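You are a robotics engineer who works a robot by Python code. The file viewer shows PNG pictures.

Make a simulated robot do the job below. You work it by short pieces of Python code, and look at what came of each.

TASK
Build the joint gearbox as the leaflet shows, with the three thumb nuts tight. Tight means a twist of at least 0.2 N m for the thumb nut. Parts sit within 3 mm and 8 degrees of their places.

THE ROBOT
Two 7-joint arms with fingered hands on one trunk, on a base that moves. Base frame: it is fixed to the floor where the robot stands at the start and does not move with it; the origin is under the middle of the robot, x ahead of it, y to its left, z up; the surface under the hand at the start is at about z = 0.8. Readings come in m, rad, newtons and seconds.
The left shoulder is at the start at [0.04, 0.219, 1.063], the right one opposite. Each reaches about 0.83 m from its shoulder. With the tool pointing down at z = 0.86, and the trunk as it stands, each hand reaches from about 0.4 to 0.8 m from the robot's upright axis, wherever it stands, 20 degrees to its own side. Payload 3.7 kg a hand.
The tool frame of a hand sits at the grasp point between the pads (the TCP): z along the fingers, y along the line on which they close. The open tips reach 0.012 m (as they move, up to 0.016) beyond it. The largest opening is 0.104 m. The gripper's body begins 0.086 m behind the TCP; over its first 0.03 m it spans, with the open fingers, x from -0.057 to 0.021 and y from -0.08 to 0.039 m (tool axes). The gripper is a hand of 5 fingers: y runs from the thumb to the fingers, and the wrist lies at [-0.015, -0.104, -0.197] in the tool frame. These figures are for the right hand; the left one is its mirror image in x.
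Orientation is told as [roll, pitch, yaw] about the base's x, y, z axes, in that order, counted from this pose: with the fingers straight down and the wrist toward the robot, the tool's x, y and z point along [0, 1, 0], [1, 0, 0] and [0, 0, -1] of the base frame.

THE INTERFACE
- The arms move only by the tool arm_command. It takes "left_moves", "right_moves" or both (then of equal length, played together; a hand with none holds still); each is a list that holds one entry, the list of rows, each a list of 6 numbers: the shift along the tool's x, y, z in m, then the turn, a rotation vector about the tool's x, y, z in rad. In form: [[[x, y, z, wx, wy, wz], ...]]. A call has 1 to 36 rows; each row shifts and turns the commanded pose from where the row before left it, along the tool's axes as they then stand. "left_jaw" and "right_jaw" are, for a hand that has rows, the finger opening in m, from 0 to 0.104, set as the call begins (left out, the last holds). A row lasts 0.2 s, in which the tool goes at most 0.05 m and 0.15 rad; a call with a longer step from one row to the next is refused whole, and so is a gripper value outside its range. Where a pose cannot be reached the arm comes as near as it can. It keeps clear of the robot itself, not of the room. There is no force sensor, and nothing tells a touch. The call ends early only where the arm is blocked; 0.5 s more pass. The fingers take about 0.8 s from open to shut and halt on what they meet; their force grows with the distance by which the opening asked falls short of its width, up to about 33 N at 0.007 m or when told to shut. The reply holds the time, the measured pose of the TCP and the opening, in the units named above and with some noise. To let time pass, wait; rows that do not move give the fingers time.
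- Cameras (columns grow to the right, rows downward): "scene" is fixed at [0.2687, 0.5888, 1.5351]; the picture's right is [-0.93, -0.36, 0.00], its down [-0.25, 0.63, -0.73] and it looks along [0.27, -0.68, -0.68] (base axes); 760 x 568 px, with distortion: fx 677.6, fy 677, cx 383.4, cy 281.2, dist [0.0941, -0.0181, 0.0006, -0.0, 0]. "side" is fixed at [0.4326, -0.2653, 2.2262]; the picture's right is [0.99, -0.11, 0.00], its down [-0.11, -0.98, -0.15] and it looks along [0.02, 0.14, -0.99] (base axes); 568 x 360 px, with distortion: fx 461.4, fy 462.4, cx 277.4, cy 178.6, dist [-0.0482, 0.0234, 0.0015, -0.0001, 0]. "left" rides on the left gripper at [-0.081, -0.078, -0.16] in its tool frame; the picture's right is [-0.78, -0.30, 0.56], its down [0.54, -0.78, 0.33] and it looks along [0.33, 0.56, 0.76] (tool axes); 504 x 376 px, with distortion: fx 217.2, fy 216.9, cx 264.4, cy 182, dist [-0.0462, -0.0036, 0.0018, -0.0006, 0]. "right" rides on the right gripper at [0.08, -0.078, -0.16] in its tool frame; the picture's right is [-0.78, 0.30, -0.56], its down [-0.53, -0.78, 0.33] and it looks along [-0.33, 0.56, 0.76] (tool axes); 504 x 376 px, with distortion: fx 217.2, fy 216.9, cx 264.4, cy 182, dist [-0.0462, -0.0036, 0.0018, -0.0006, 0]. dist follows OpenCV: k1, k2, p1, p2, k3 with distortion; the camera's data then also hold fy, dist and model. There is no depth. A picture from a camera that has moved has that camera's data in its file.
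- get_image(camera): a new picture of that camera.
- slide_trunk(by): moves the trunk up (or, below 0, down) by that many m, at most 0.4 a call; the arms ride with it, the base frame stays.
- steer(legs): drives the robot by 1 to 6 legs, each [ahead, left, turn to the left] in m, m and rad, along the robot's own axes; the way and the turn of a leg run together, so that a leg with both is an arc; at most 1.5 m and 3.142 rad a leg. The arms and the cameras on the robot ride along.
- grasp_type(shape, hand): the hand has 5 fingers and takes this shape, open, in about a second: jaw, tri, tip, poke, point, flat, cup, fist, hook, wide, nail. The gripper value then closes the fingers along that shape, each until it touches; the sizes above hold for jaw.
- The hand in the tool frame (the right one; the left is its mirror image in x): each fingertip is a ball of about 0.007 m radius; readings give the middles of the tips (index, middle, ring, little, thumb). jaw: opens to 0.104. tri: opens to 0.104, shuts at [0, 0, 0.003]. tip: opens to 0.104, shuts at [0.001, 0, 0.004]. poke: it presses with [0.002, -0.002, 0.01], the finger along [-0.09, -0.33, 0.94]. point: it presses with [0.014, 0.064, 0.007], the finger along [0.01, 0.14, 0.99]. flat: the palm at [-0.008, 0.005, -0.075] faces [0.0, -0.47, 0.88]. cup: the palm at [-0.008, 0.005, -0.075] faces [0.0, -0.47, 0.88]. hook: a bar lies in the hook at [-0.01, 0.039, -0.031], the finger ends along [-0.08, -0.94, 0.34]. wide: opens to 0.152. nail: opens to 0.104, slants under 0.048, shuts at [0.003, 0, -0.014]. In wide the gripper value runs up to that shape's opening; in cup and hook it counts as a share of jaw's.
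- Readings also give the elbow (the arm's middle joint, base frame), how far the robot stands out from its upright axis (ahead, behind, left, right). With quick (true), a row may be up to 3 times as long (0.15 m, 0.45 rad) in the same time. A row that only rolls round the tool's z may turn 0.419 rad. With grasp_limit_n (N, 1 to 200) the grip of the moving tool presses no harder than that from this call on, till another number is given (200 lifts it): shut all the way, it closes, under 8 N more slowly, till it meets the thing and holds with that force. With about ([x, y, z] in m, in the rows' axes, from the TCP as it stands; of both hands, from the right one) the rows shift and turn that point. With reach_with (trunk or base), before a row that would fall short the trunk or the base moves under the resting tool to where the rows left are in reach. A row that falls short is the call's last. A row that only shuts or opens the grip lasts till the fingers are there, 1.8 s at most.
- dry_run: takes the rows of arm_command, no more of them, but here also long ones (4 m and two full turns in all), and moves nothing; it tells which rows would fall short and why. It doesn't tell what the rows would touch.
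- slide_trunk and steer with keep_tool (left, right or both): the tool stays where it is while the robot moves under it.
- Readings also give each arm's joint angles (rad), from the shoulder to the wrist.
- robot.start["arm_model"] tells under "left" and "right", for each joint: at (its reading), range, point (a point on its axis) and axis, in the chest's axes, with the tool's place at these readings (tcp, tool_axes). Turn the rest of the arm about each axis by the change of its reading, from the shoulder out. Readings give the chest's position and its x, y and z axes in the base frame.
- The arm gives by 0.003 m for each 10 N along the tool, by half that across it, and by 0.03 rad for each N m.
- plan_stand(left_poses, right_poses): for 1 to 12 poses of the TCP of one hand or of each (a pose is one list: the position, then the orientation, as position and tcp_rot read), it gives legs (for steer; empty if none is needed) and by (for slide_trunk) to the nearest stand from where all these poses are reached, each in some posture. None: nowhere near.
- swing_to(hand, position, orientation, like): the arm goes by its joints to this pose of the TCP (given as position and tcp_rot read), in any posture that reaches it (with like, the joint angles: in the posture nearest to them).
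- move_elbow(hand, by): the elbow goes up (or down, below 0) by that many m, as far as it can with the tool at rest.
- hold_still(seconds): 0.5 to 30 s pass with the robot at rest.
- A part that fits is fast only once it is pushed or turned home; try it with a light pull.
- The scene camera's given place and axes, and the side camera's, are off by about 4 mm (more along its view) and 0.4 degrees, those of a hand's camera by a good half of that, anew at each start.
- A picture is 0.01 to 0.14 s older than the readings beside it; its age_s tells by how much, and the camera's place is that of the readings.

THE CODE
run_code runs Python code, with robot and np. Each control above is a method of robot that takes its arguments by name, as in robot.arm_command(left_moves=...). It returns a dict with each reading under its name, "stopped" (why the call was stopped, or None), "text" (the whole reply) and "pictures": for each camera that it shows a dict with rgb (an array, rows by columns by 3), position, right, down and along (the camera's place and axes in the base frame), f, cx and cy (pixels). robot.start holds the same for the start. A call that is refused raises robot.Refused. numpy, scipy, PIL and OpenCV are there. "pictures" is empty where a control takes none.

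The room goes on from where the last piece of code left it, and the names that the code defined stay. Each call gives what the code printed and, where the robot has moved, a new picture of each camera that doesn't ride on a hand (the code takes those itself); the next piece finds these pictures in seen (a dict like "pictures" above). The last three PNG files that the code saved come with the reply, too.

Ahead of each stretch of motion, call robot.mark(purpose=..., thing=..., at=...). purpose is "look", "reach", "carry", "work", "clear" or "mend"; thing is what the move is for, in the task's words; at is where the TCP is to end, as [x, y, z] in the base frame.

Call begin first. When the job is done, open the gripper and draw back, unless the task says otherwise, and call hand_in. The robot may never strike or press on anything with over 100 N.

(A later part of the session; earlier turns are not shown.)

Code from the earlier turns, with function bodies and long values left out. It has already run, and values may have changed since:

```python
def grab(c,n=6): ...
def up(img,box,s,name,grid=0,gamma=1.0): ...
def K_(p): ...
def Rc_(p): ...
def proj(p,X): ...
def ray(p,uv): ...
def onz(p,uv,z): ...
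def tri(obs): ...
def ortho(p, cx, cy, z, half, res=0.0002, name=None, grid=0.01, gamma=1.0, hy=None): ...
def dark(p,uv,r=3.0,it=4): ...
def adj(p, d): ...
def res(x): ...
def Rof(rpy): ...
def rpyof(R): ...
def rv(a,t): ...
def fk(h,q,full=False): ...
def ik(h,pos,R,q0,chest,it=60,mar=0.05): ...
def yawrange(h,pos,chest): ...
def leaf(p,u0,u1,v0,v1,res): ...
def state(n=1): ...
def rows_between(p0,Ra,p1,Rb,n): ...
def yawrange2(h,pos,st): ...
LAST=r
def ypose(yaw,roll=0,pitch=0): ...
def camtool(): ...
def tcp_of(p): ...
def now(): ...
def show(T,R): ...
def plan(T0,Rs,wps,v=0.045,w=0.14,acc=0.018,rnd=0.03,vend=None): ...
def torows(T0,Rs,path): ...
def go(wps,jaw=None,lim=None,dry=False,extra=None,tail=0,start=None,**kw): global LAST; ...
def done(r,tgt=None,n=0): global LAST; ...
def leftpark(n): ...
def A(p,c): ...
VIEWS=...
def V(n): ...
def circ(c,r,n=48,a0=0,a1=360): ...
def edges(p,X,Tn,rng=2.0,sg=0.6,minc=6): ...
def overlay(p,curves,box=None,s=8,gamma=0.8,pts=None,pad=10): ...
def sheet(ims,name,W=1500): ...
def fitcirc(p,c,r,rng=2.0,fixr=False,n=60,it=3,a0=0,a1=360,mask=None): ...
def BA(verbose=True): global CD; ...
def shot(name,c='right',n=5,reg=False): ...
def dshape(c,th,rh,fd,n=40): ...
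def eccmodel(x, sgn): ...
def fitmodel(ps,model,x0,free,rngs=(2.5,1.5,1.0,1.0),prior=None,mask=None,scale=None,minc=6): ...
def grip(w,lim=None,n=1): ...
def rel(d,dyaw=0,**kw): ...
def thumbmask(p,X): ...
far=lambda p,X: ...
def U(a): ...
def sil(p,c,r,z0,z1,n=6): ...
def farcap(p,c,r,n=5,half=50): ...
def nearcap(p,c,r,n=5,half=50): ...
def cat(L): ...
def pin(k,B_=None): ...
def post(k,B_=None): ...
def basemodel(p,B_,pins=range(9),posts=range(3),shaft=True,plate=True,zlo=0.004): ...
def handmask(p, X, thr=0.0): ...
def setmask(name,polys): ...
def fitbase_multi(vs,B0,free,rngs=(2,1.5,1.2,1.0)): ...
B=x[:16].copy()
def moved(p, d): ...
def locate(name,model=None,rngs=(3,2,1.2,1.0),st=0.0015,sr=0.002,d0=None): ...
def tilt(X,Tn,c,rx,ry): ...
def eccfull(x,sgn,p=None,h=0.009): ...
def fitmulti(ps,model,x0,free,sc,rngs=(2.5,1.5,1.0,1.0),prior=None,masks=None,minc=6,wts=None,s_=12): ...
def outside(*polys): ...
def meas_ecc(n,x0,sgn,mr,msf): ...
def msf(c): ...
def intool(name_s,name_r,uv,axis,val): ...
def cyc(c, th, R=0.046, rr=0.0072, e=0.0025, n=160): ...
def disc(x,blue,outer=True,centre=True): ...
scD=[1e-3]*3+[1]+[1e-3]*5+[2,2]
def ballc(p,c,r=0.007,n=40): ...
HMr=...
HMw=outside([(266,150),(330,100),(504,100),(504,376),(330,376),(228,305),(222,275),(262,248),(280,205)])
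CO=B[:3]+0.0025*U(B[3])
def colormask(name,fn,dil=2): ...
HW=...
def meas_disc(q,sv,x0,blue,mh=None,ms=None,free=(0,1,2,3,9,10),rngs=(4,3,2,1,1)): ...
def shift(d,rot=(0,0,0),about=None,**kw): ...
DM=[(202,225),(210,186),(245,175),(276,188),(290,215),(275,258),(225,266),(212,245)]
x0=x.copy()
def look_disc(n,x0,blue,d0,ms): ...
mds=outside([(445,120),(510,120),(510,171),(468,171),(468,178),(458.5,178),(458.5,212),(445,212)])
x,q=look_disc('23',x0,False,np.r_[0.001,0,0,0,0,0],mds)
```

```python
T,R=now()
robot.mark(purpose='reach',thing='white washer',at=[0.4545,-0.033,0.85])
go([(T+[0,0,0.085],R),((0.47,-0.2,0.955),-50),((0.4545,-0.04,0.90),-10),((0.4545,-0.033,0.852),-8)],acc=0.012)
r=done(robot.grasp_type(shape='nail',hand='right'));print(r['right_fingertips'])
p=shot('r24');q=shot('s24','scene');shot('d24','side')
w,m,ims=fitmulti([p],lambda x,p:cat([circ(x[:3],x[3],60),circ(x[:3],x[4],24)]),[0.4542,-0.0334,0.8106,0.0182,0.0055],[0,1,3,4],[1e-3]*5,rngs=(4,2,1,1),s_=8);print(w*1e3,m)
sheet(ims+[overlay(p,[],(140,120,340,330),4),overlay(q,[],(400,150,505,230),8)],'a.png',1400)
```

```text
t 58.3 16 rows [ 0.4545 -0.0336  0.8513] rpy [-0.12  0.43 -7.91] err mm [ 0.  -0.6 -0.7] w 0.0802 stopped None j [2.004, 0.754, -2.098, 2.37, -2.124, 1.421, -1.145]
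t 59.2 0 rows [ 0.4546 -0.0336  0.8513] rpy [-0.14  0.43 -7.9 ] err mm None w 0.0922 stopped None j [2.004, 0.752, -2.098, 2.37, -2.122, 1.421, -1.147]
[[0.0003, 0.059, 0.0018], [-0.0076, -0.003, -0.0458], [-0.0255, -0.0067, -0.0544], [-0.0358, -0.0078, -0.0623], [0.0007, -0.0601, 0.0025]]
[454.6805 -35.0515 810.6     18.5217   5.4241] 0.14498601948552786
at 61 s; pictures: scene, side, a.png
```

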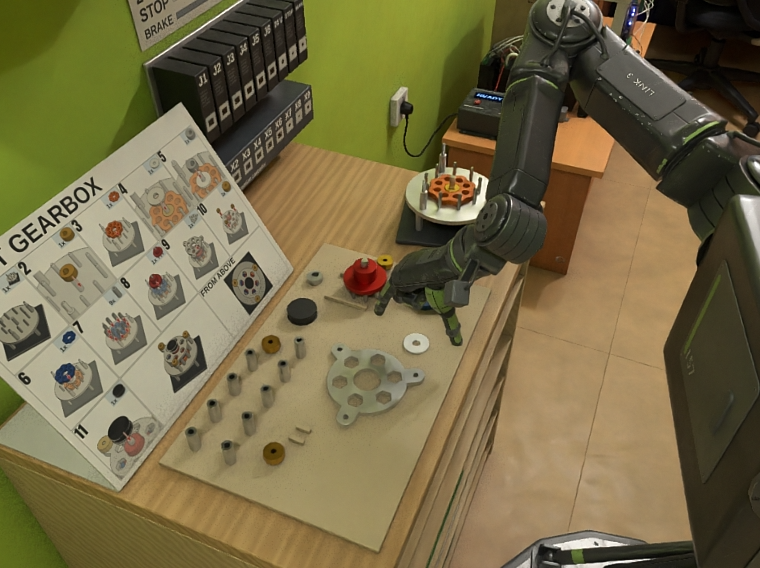

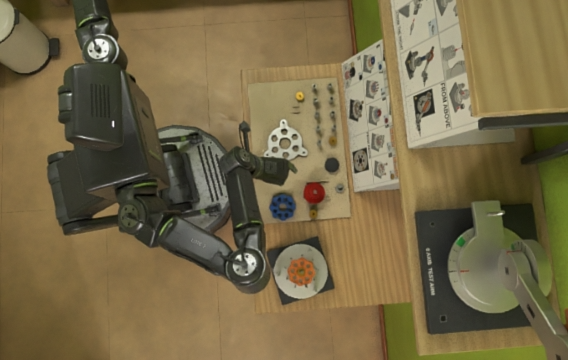

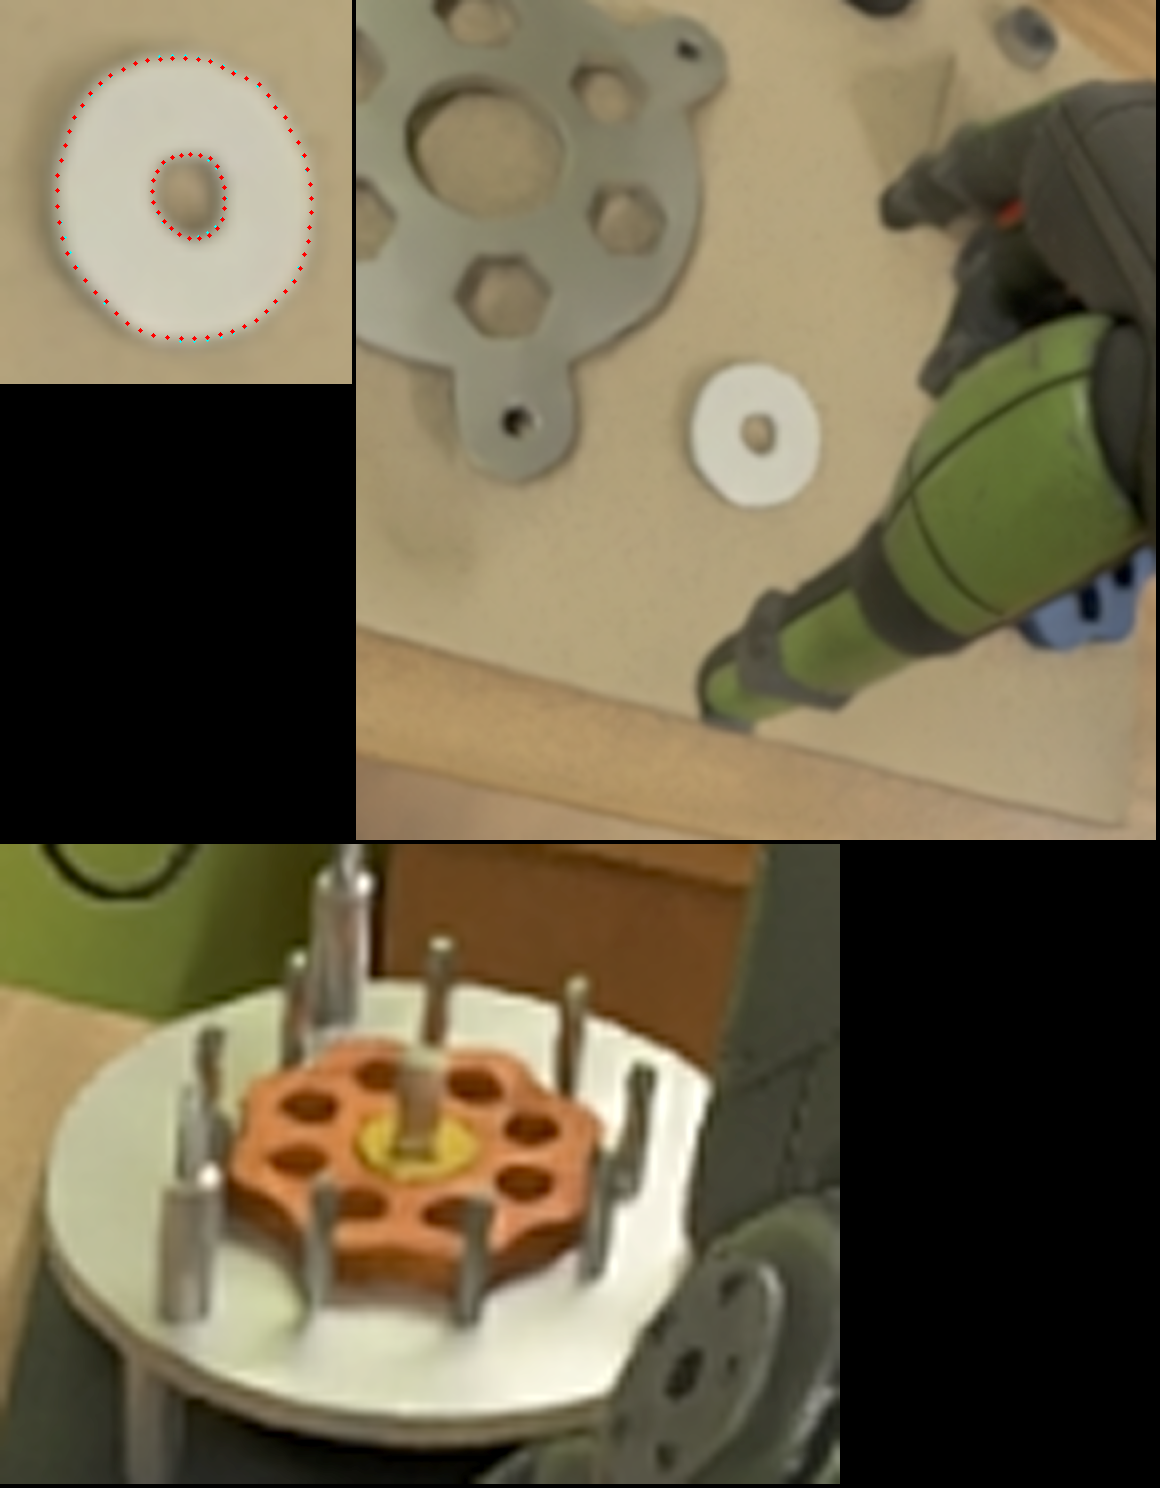

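```python
robot.mark(purpose='reach',thing='white washer',at=[0.4547,-0.035,0.82])
go([((0.4547,-0.035,0.827),-8)],jaw=0.046,v=0.007,acc=0.005,tail=1)
tp=np.array(LAST['right_fingertips']);print(tp)
p=shot('r25');q=shot('s25','scene')
wm=lambda x,p:cat([circ(x[:3],x[3],60),circ(x[:3],x[4],24)])
w,m,ims=fitmulti([p],wm,w,[0,1],[1e-3]*5,rngs=(4,2,1,1),s_=8,masks=[HMr]);print(w*1e3,m)
T,R=now();print(T+R@tp[0],T+R@tp[4],(T+R@(tp[0]+tp[4])/2-w[:3])*1e3)
sheet([overlay(p,[ballc(p,T+R@tp[0],0.0062),ballc(p,T+R@tp[4],0.0078)],(200,160,310,290),6),overlay(q,[],(375,295,455,365),10)],'a.png',1500)
```

```text
t 63.2 6 rows [ 0.4551 -0.0347  0.8258] rpy [ 0.05 -0.03 -7.75] err mm [ 0.4  0.3 -1.2] w 0.0459 stopped None j [1.946, 0.735, -2.152, 2.365, -2.227, 1.403, -1.089]
[[ 0.0012  0.0295 -0.0141]
 [-0.0084 -0.0036 -0.0471]
 [-0.0255 -0.0067 -0.0544]
 [-0.0358 -0.0078 -0.0623]
 [ 0.0011 -0.0313 -0.0143]]
[454.6443 -35.3188 810.6     18.5217   5.4241] 0.15571072001133632
[ 0.4845 -0.0375  0.8399] [ 0.4243 -0.0294  0.84  ] [-0.2548  1.823  29.3602]
at 63 s; pictures: scene, side, a.png
```

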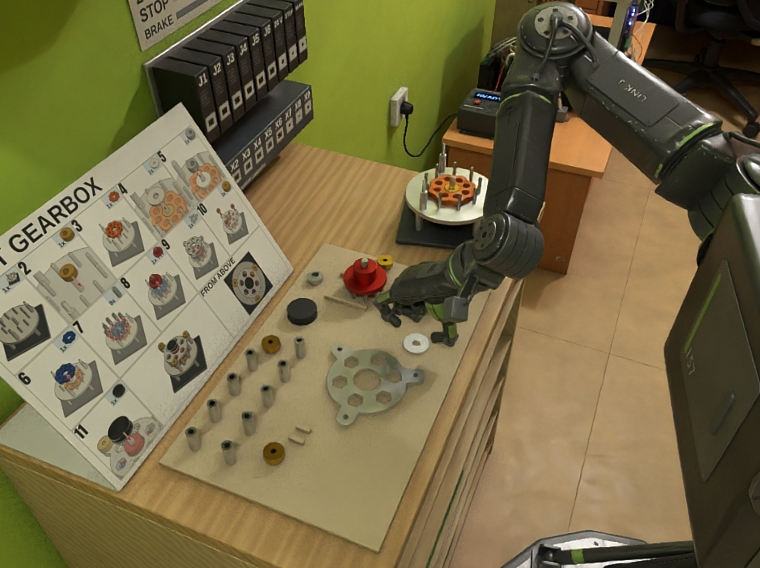

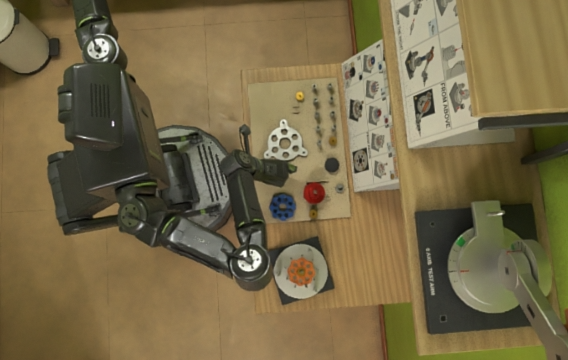

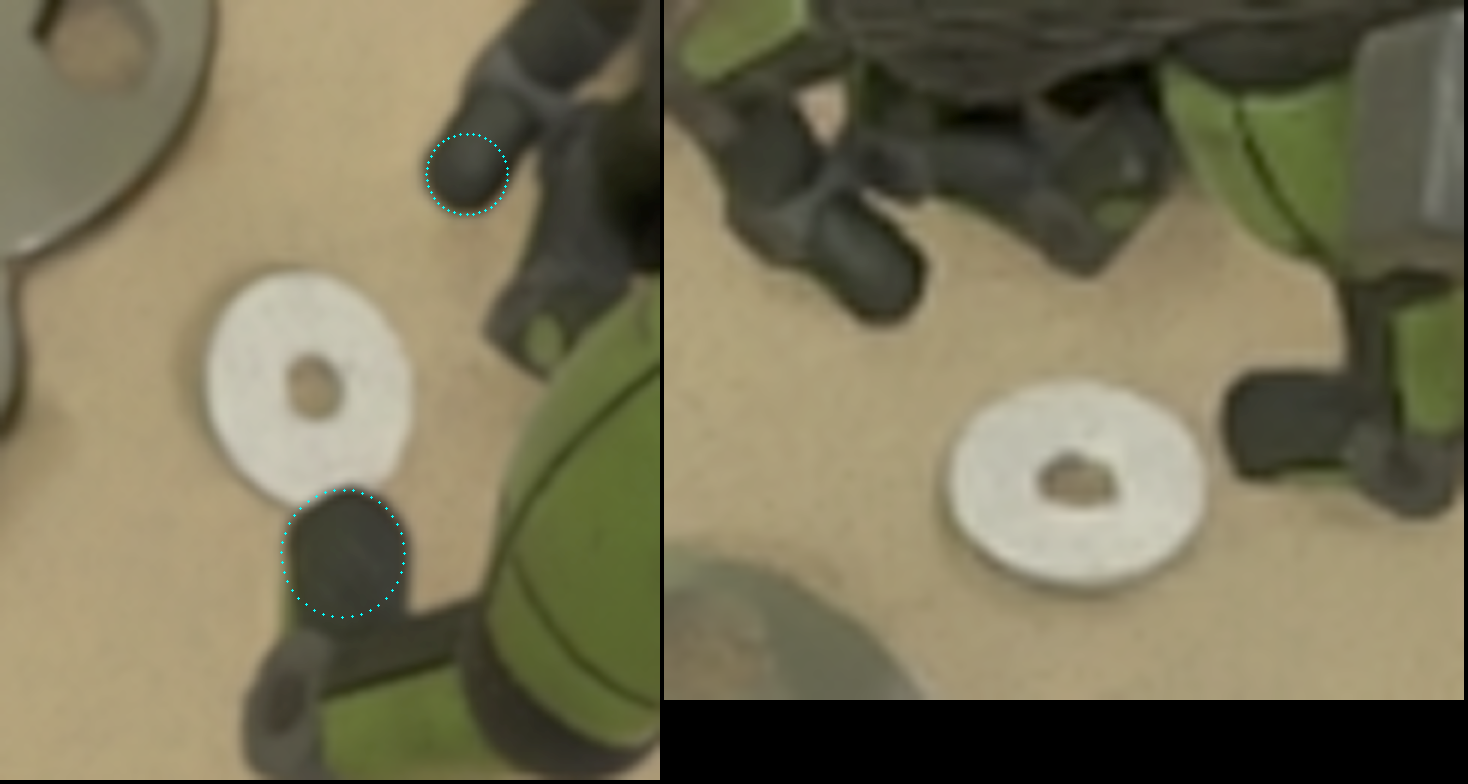

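```python
T,R=now()
go([(T+[0.0002,-0.0018,-0.012],R),((T[0]+0.0002,T[1]-0.0018,0.8005),R)],v=0.007,acc=0.004,vend=0.002,rnd=0.004)
tp=np.array(LAST['right_fingertips']);print(tp[[0,4]])
p=shot('r26');q=shot('s26','scene')
w,m,ims=fitmulti([p],wm,w,[0,1],[1e-3]*5,rngs=(4,2,1,1),s_=8,masks=[HMr]);print(w*1e3,m)
T,R=now();print(T+R@tp[0],T+R@tp[4],(T+R@(tp[0]+tp[4])/2-w[:3])*1e3)
sheet([overlay(p,[ballc(p,T+R@tp[0],0.0062),ballc(p,T+R@tp[4],0.0078)],(210,160,320,290),6),overlay(q,[],(375,305,455,375),10)],'a.png',1500)
```

```text
t 64.4 5 rows [ 0.4551 -0.0371  0.8009] rpy [ 0.   -0.07 -7.84] err mm [-0.3 -0.5  0.4] w 0.0454 stopped None j [1.88, 0.728, -2.185, 2.351, -2.313, 1.395, -1.054]
[[ 0.0012  0.0295 -0.0141]
 [ 0.0011 -0.0313 -0.0143]]
[454.1791 -34.7536 810.6     18.5217   5.4241] 0.19413196534733929
[ 0.4845 -0.0399  0.815 ] [ 0.4242 -0.0317  0.8151] [ 0.151  -1.0708  4.4737]
at 64 s; pictures: scene, side, a.png
```

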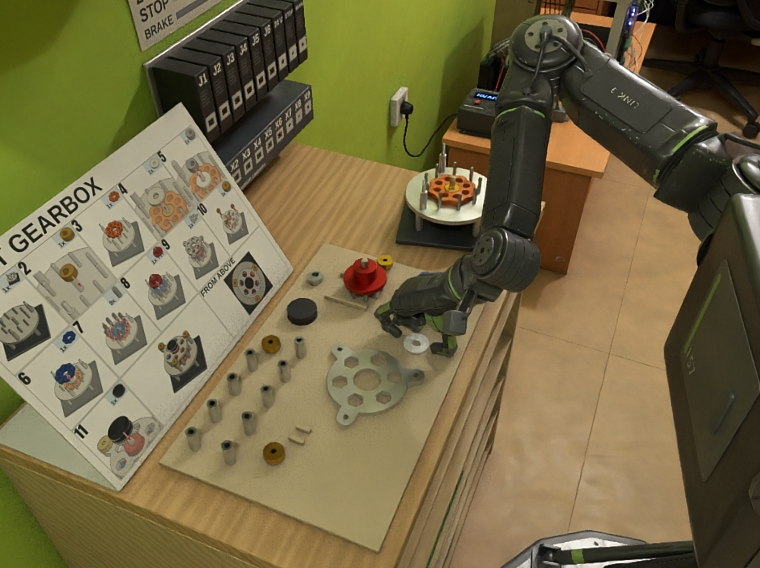

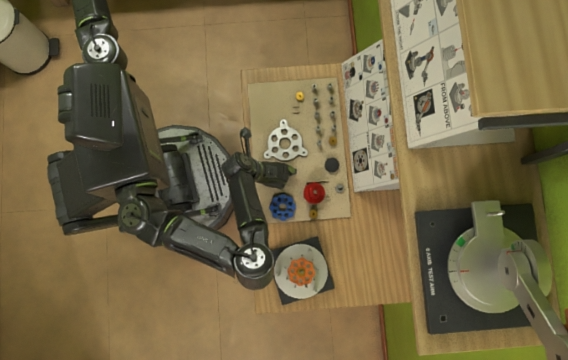

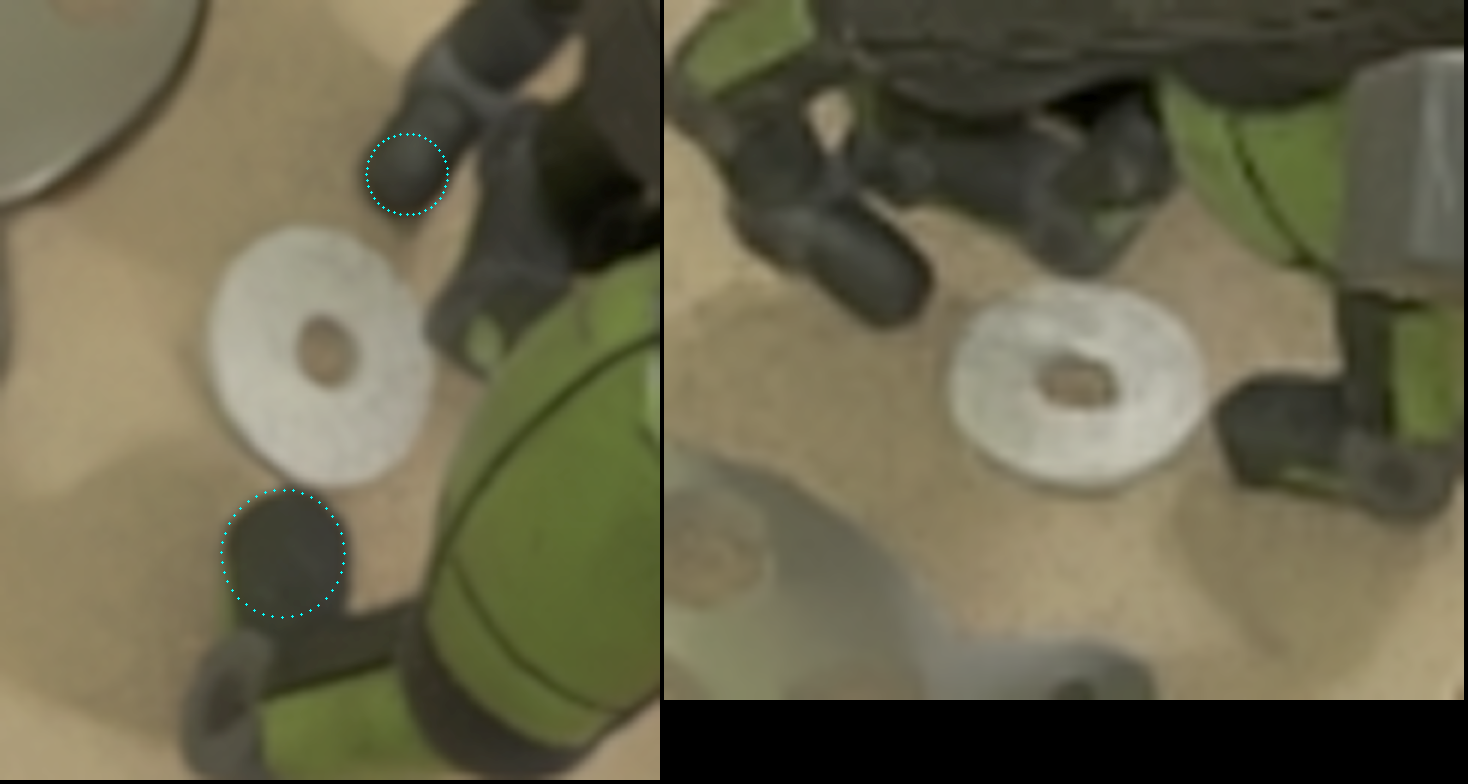

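```python
rel([0,0.0006,-0.003],v=0.002,acc=0.002)
print(np.array(LAST['right_fingertips'])[[0,4]])
grip(0,5)
tp=np.array(LAST['right_fingertips']);print(tp[[0,4]])
p=shot('r27');q=shot('s27','scene')
T,R=now()
sheet([overlay(p,[ballc(p,T+R@tp[0],0.0062),ballc(p,T+R@tp[4],0.0078)],(210,160,320,290),6),overlay(q,[],(375,305,455,375),10)],'a.png',1500)
```

```text
t 65.2 2 rows [ 0.4543 -0.036   0.8009] rpy [ 0.05 -0.01 -7.72] err mm [-0.8  0.5  3.1] w 0.045 stopped None j [1.876, 0.728, -2.183, 2.347, -2.314, 1.391, -1.056]
[[ 0.0012  0.0295 -0.0141]
 [ 0.0003 -0.0306 -0.0147]]
t 65.9 0 rows [ 0.4567 -0.0357  0.7998] rpy [ 0.16 -0.21 -7.79] err mm None w 0.0354 stopped None j [1.874, 0.726, -2.183, 2.346, -2.32, 1.393, -1.052]
[[ 0.0017  0.0225 -0.0141]
 [ 0.0025 -0.0246 -0.0153]]
at 66 s; pictures: scene, side, a.png
```

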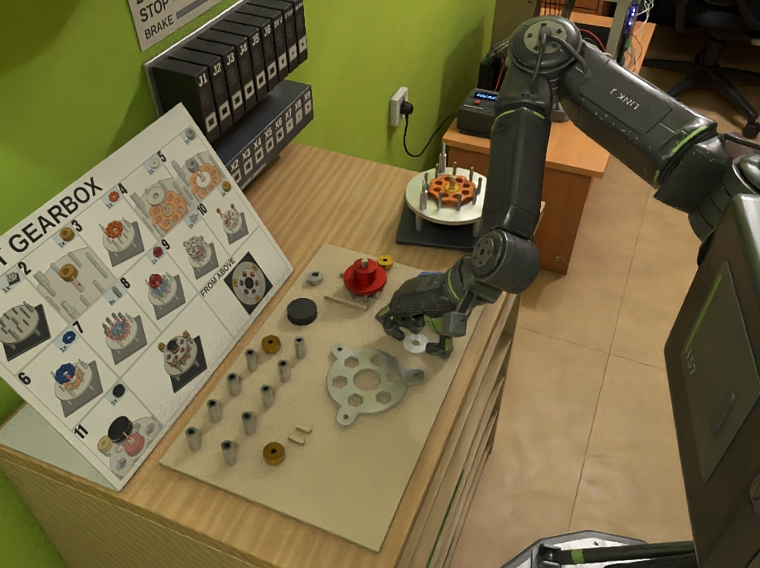

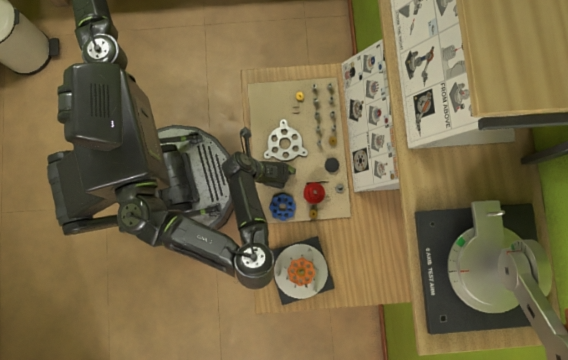

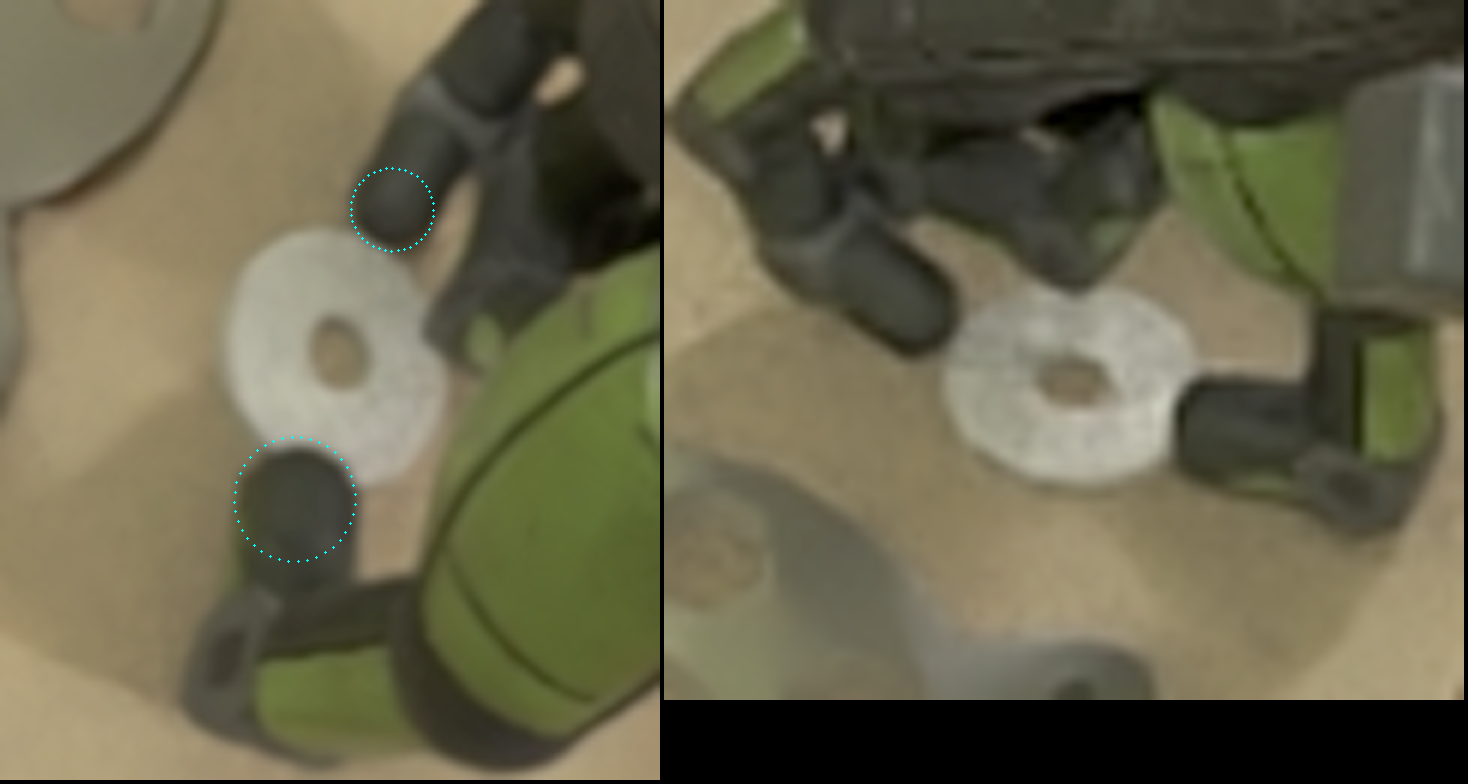

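```python
robot.mark(purpose='carry',thing='white washer',at=[0.497,-0.337,0.9])
T,R=now()
go([(T+[0,0,0.028],R)],start=(T+[0,0,-0.0025],R),v=0.008,acc=0.006)
tp=np.array(LAST['right_fingertips']);print(tp[[0,4]])
p=shot('r28');q=shot('s28','scene')
wt=lambda x,p:tilt(*cat([circ(x[:3],x[3],60),circ(x[:3],x[4],24)]),x[:3],x[5],x[6])
HMn=outside([(266,150),(330,100),(504,100),(504,376),(330,376),(240,290),(246,236),(258,232),(270,238),(284,240),(278,214),(282,203),(268,202)])
T,R=now()
w,m,ims=fitmulti([p],wt,np.r_[T+[-0.001,0,0.01],0.0185,0.0054,0,0],[0,1,2,5,6],[1e-3]*5+[3,3],rngs=(4,3,2,1,1),s_=12,masks=[HMn]);print(w[:3]*1e3,w[5:],m,R.T@(w[:3]-T))
sheet(ims+[overlay(q,[wt(w,q)[0]],(375,290,455,360),10)],'a.png',1500)
```

```text
t 67.4 5 rows [ 0.4563 -0.0353  0.8292] rpy [ 0.01 -0.08 -7.86] err mm [-0.4  0.5  1.4] w 0.0166 stopped None j [1.944, 0.745, -2.138, 2.367, -2.218, 1.41, -1.101]
[[ 0.0034  0.0053 -0.0155]
 [ 0.0025 -0.0246 -0.0153]]
[449.6703 -25.1141 854.9704] [-0.9304 24.6138] 0.18648120954061043 [ 0.0091 -0.0079 -0.026 ]
at 68 s; pictures: scene, side, a.png
```

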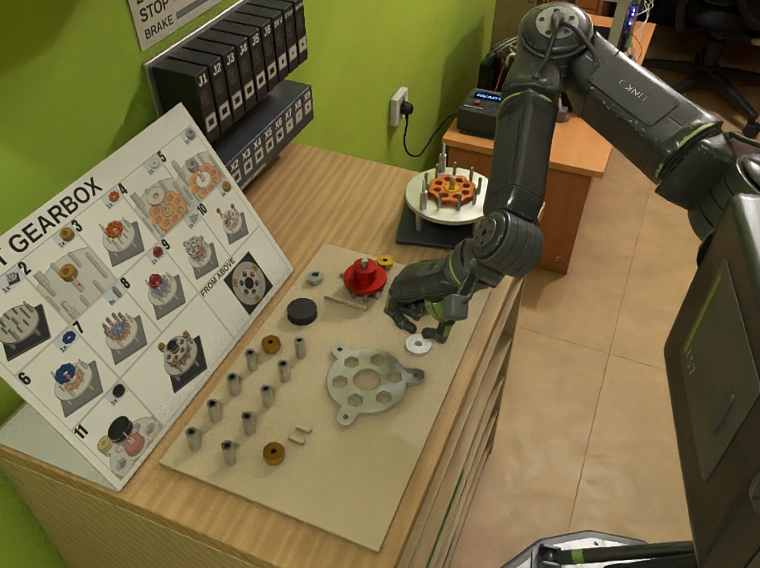

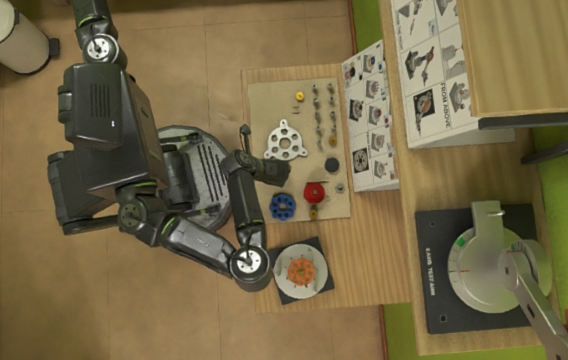

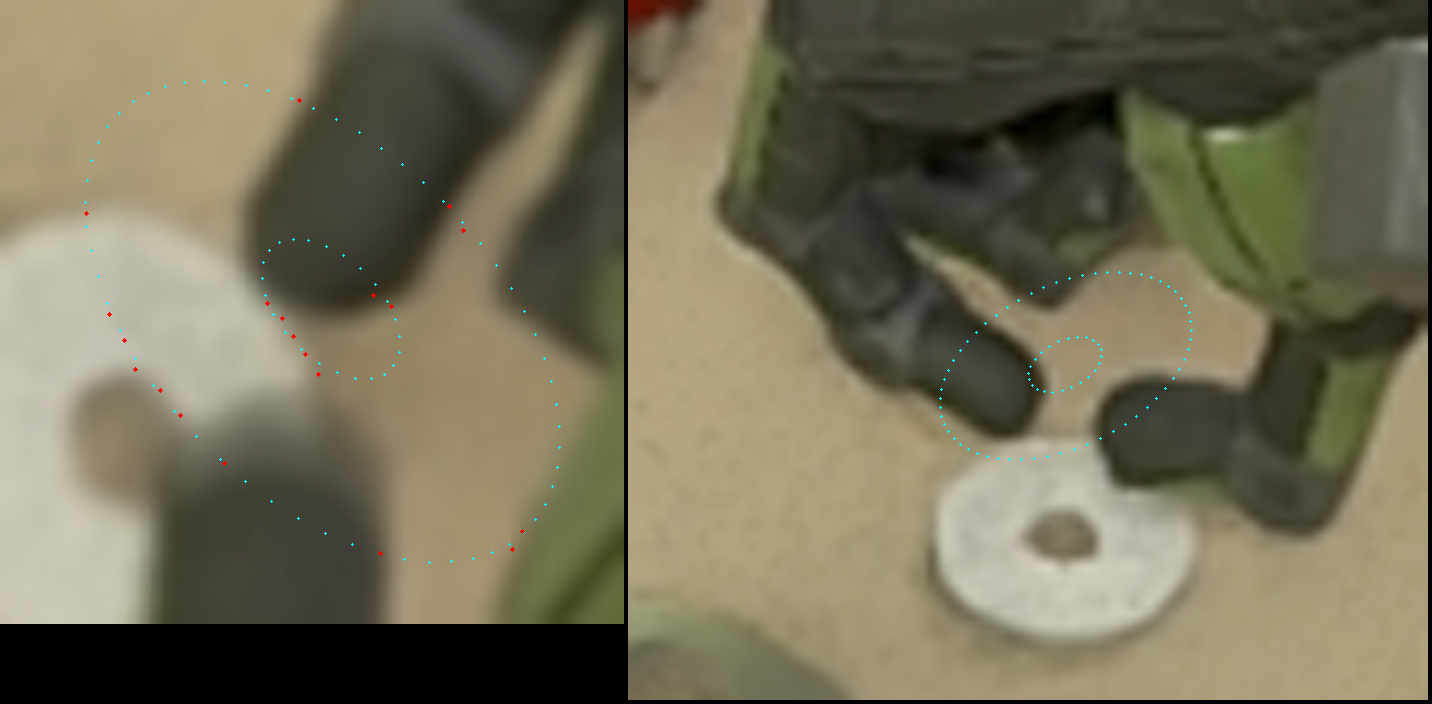

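```python
p=shot('r29');q=shot('s29','scene')
w0=np.r_[onz(q,(418.5,343.5),0.8103),0.0183,0.0054]
ws,m,ims=fitmulti([q],wm,w0,[0,1],[1e-3]*5,rngs=(3,2,1,1),s_=12);print('scene',ws*1e3,m)
w,m,ims2=fitmulti([p],wm,ws,[0,1],[1e-3]*5,rngs=(3,2,1,1),s_=12,masks=[outside([(252,205),(330,150),(330,300),(252,300)])]);print('hand',w*1e3,m)
T,R=tcp_of(VIEWS['r26'][0])
for nm,a,b in [('thumb IP',(250,277),(449,353)),('thumb tip',(257.3,252),(435,347.5)),('index DIP',(287,174),(388,324.5)),('index tip',(277.8,189),(396.5,333))]:
    X,e=tri([(V('r26'),a),(V('s26'),b)]);print(nm,R.T@(X-T)*1e3,e)
sheet(ims+ims2+[overlay(q,[],(375,290,455,360),10),overlay(V('s27'),[],(375,305,455,365),10,0.5)],'a.png',1700)
```

```text
scene [450.9563 -33.1394 810.3     18.3      5.4   ] 0.17358715714307058
hand [452.0834 -35.4507 810.3     18.3      5.4   ] 0.13329924252815803
thumb IP [ -6.9245 -47.8796  -2.3691] [array([-0. ,  0.4]), array([-0.7, -0.1])]
thumb tip [ -4.2562 -28.3568  -5.6052] [array([ 0.1, -0.1]), array([0.2, 0.1])]
index DIP [ -1.0032  46.549  -18.7234] [array([-0.2,  0. ]), array([-0. , -0.4])]
index tip [-2.0085 33.1718 -8.1104] [array([-0.7,  0.2]), array([-0.2, -1.1])]
at 68 s; pictures: a.png
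```

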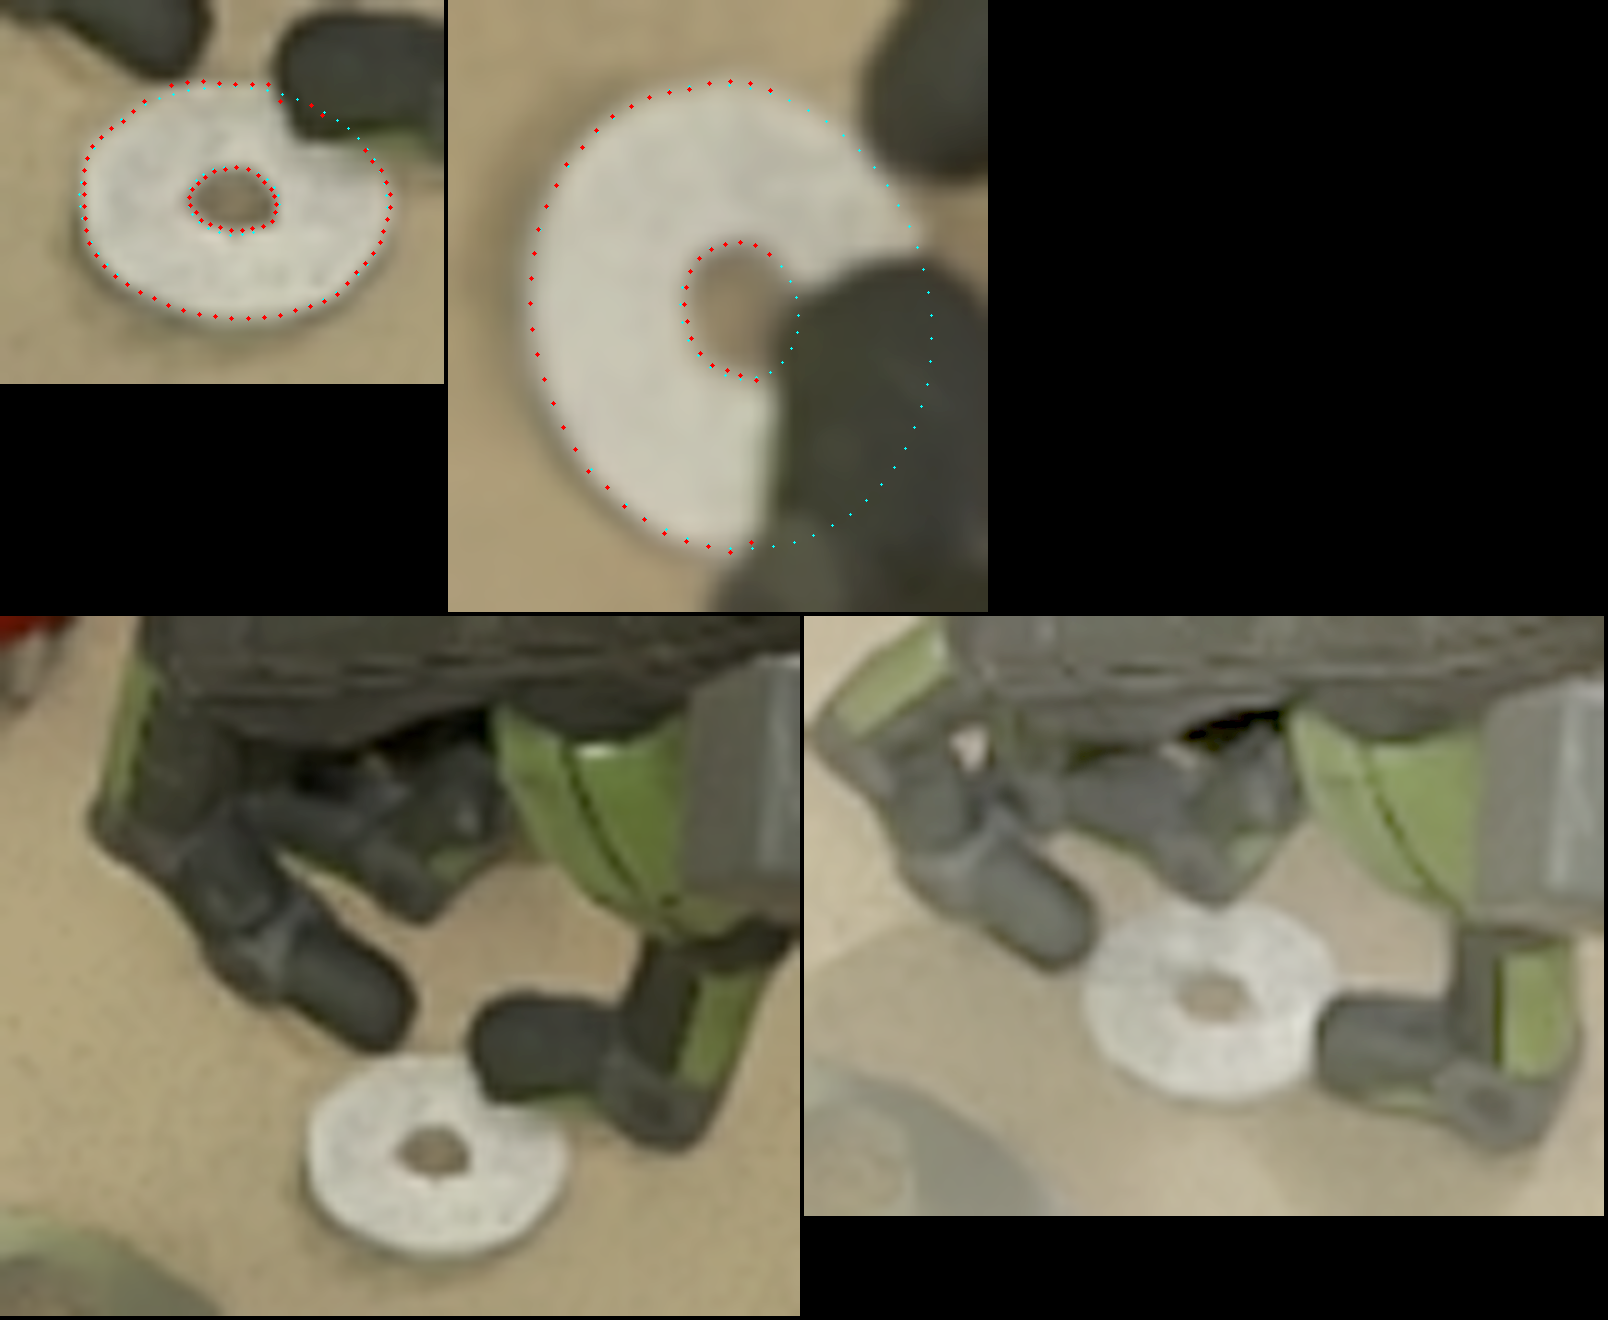

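```python
robot.mark(purpose='mend',thing='white washer',at=[0.452,-0.0354,0.818])
r=done(robot.grasp_type(shape='tip',hand='right'))
T,R=now()
go([((w[0]+0.001,w[1]-0.0005,0.826),R),((w[0]+0.001,w[1]-0.0005,0.8165),R)],jaw=0.05,v=0.002,acc=0.002,rnd=0.002)
tp=np.array(LAST['right_fingertips']);print(tp[[0,4]])
p=shot('r30');q=shot('s30','scene')
w,m,ims=fitmulti([p],wm,w,[0,1],[1e-3]*5,rngs=(4,2,1,1),s_=8,masks=[HMr]);print(w*1e3,m)
T,R=now();print(T+R@tp[0],T+R@tp[4],(T+R@(tp[0]+tp[4])/2-w[:3])*1e3)
sheet([overlay(p,[ballc(p,T+R@tp[0],0.0062),ballc(p,T+R@tp[4],0.0078)],(210,160,320,290),6),overlay(q,[],(375,305,455,375),10)],'a.png',1500)
```

```text
t 68.9 0 rows [ 0.4563 -0.0352  0.829 ] rpy [ 0.01 -0.08 -7.84] err mm None w 0.0955 stopped None j [1.944, 0.744, -2.138, 2.365, -2.218, 1.41, -1.101]
t 70.8 7 rows [ 0.4534 -0.0342  0.8201] rpy [ 0.22 -0.01 -7.86] err mm [0.3 1.8 3.6] w 0.0502 stopped None j [1.918, 0.744, -2.15, 2.37, -2.255, 1.41, -1.082]
[[ 0.0002  0.0326  0.0037]
 [-0.0003 -0.033   0.0038]]
[452.9816 -33.7364 810.3     18.3      5.4   ] 0.19140851738749232
[ 0.4857 -0.0384  0.8164] [ 0.4206 -0.03    0.8163] [ 0.1687 -0.4706  6.0383]
at 71 s; pictures: scene, side, a.png
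```

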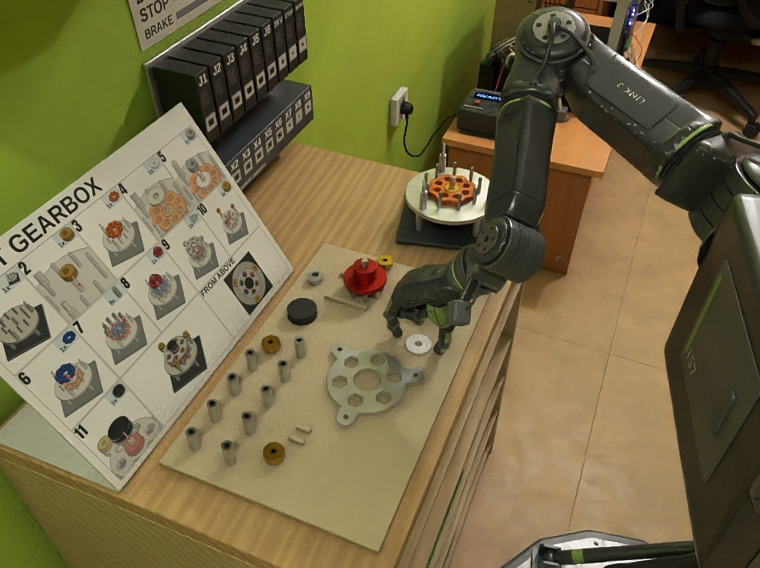

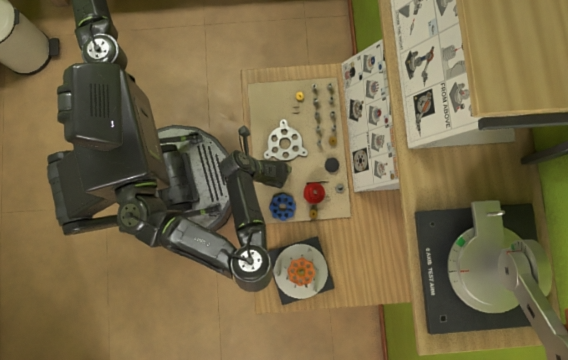

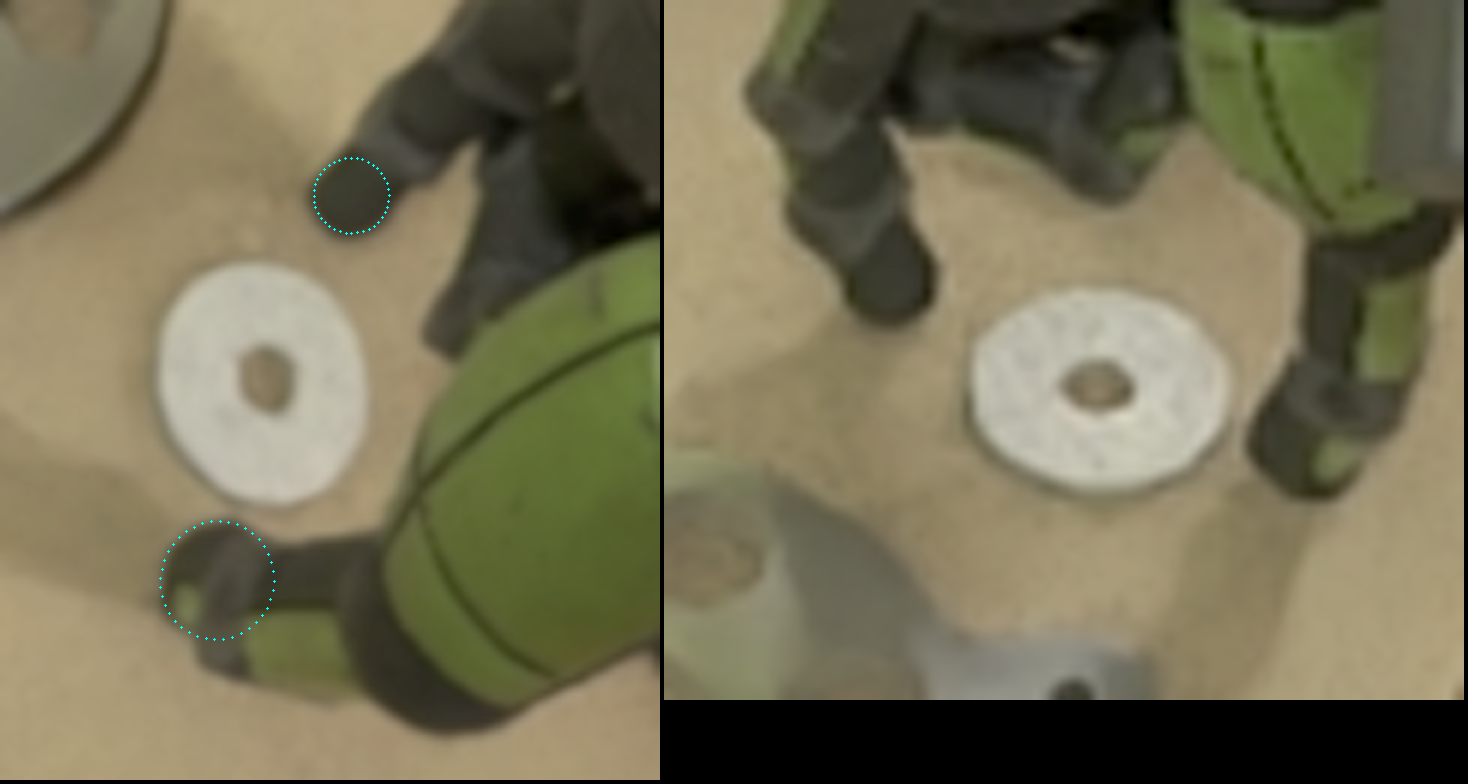

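```python
def rows_world(ds,jaw=None,lim=None):
    T,R=now();a=dict(right_moves=[[[float(v) for v in np.r_[R.T@np.array(d),0,0,0]] for d in ds]])
    if jaw is not None:a['right_jaw']=float(jaw)
    if lim is not None:a['grasp_limit_n']=lim
    return done(robot.arm_command(**a),T+np.sum(ds,0),len(ds))
rows_world([[0,0.0005,0.0022]]+[[0,0,0]]*5,jaw=0,lim=12)
tp=np.array(LAST['right_fingertips']);print(tp[[0,4]])
p=shot('r31');q=shot('s31','scene')
w2,m,ims=fitmulti([p],wm,w,[0,1],[1e-3]*5,rngs=(4,2,1,1),s_=8,masks=[outside([(250,190),(330,150),(330,206),(255,210)],[(230,238),(330,238),(330,300),(230,300)])]);print(w2*1e3,m)
T,R=now();print(T+R@tp[0],T+R@tp[4],(T+R@(tp[0]+tp[4])/2-w2[:3])*1e3)
sheet([overlay(p,[ballc(p,T+R@tp[0],0.0062),ballc(p,T+R@tp[4],0.0078),wm(w2,p)[0]],(210,170,310,280),7),overlay(q,[],(375,305,455,375),10)],'a.png',1600)
```

```text
t 72.5 6 rows [ 0.4533 -0.0344  0.8195] rpy [ 0.16 -0.17 -7.78] err mm [-0.  -0.7 -2.8] w 0.024 stopped None j [1.934, 0.731, -2.164, 2.372, -2.248, 1.403, -1.068]
[[ 0.      0.0155  0.0031]
 [ 0.0004 -0.0182  0.0018]]
[452.275  -34.1027 810.3     18.3      5.4   ] 0.1863802318534104
[ 0.4687 -0.0365  0.8164] [ 0.4354 -0.0315  0.8176] [-0.2521  0.0801  6.7352]
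at 72 s; pictures: scene, side, a.png
```

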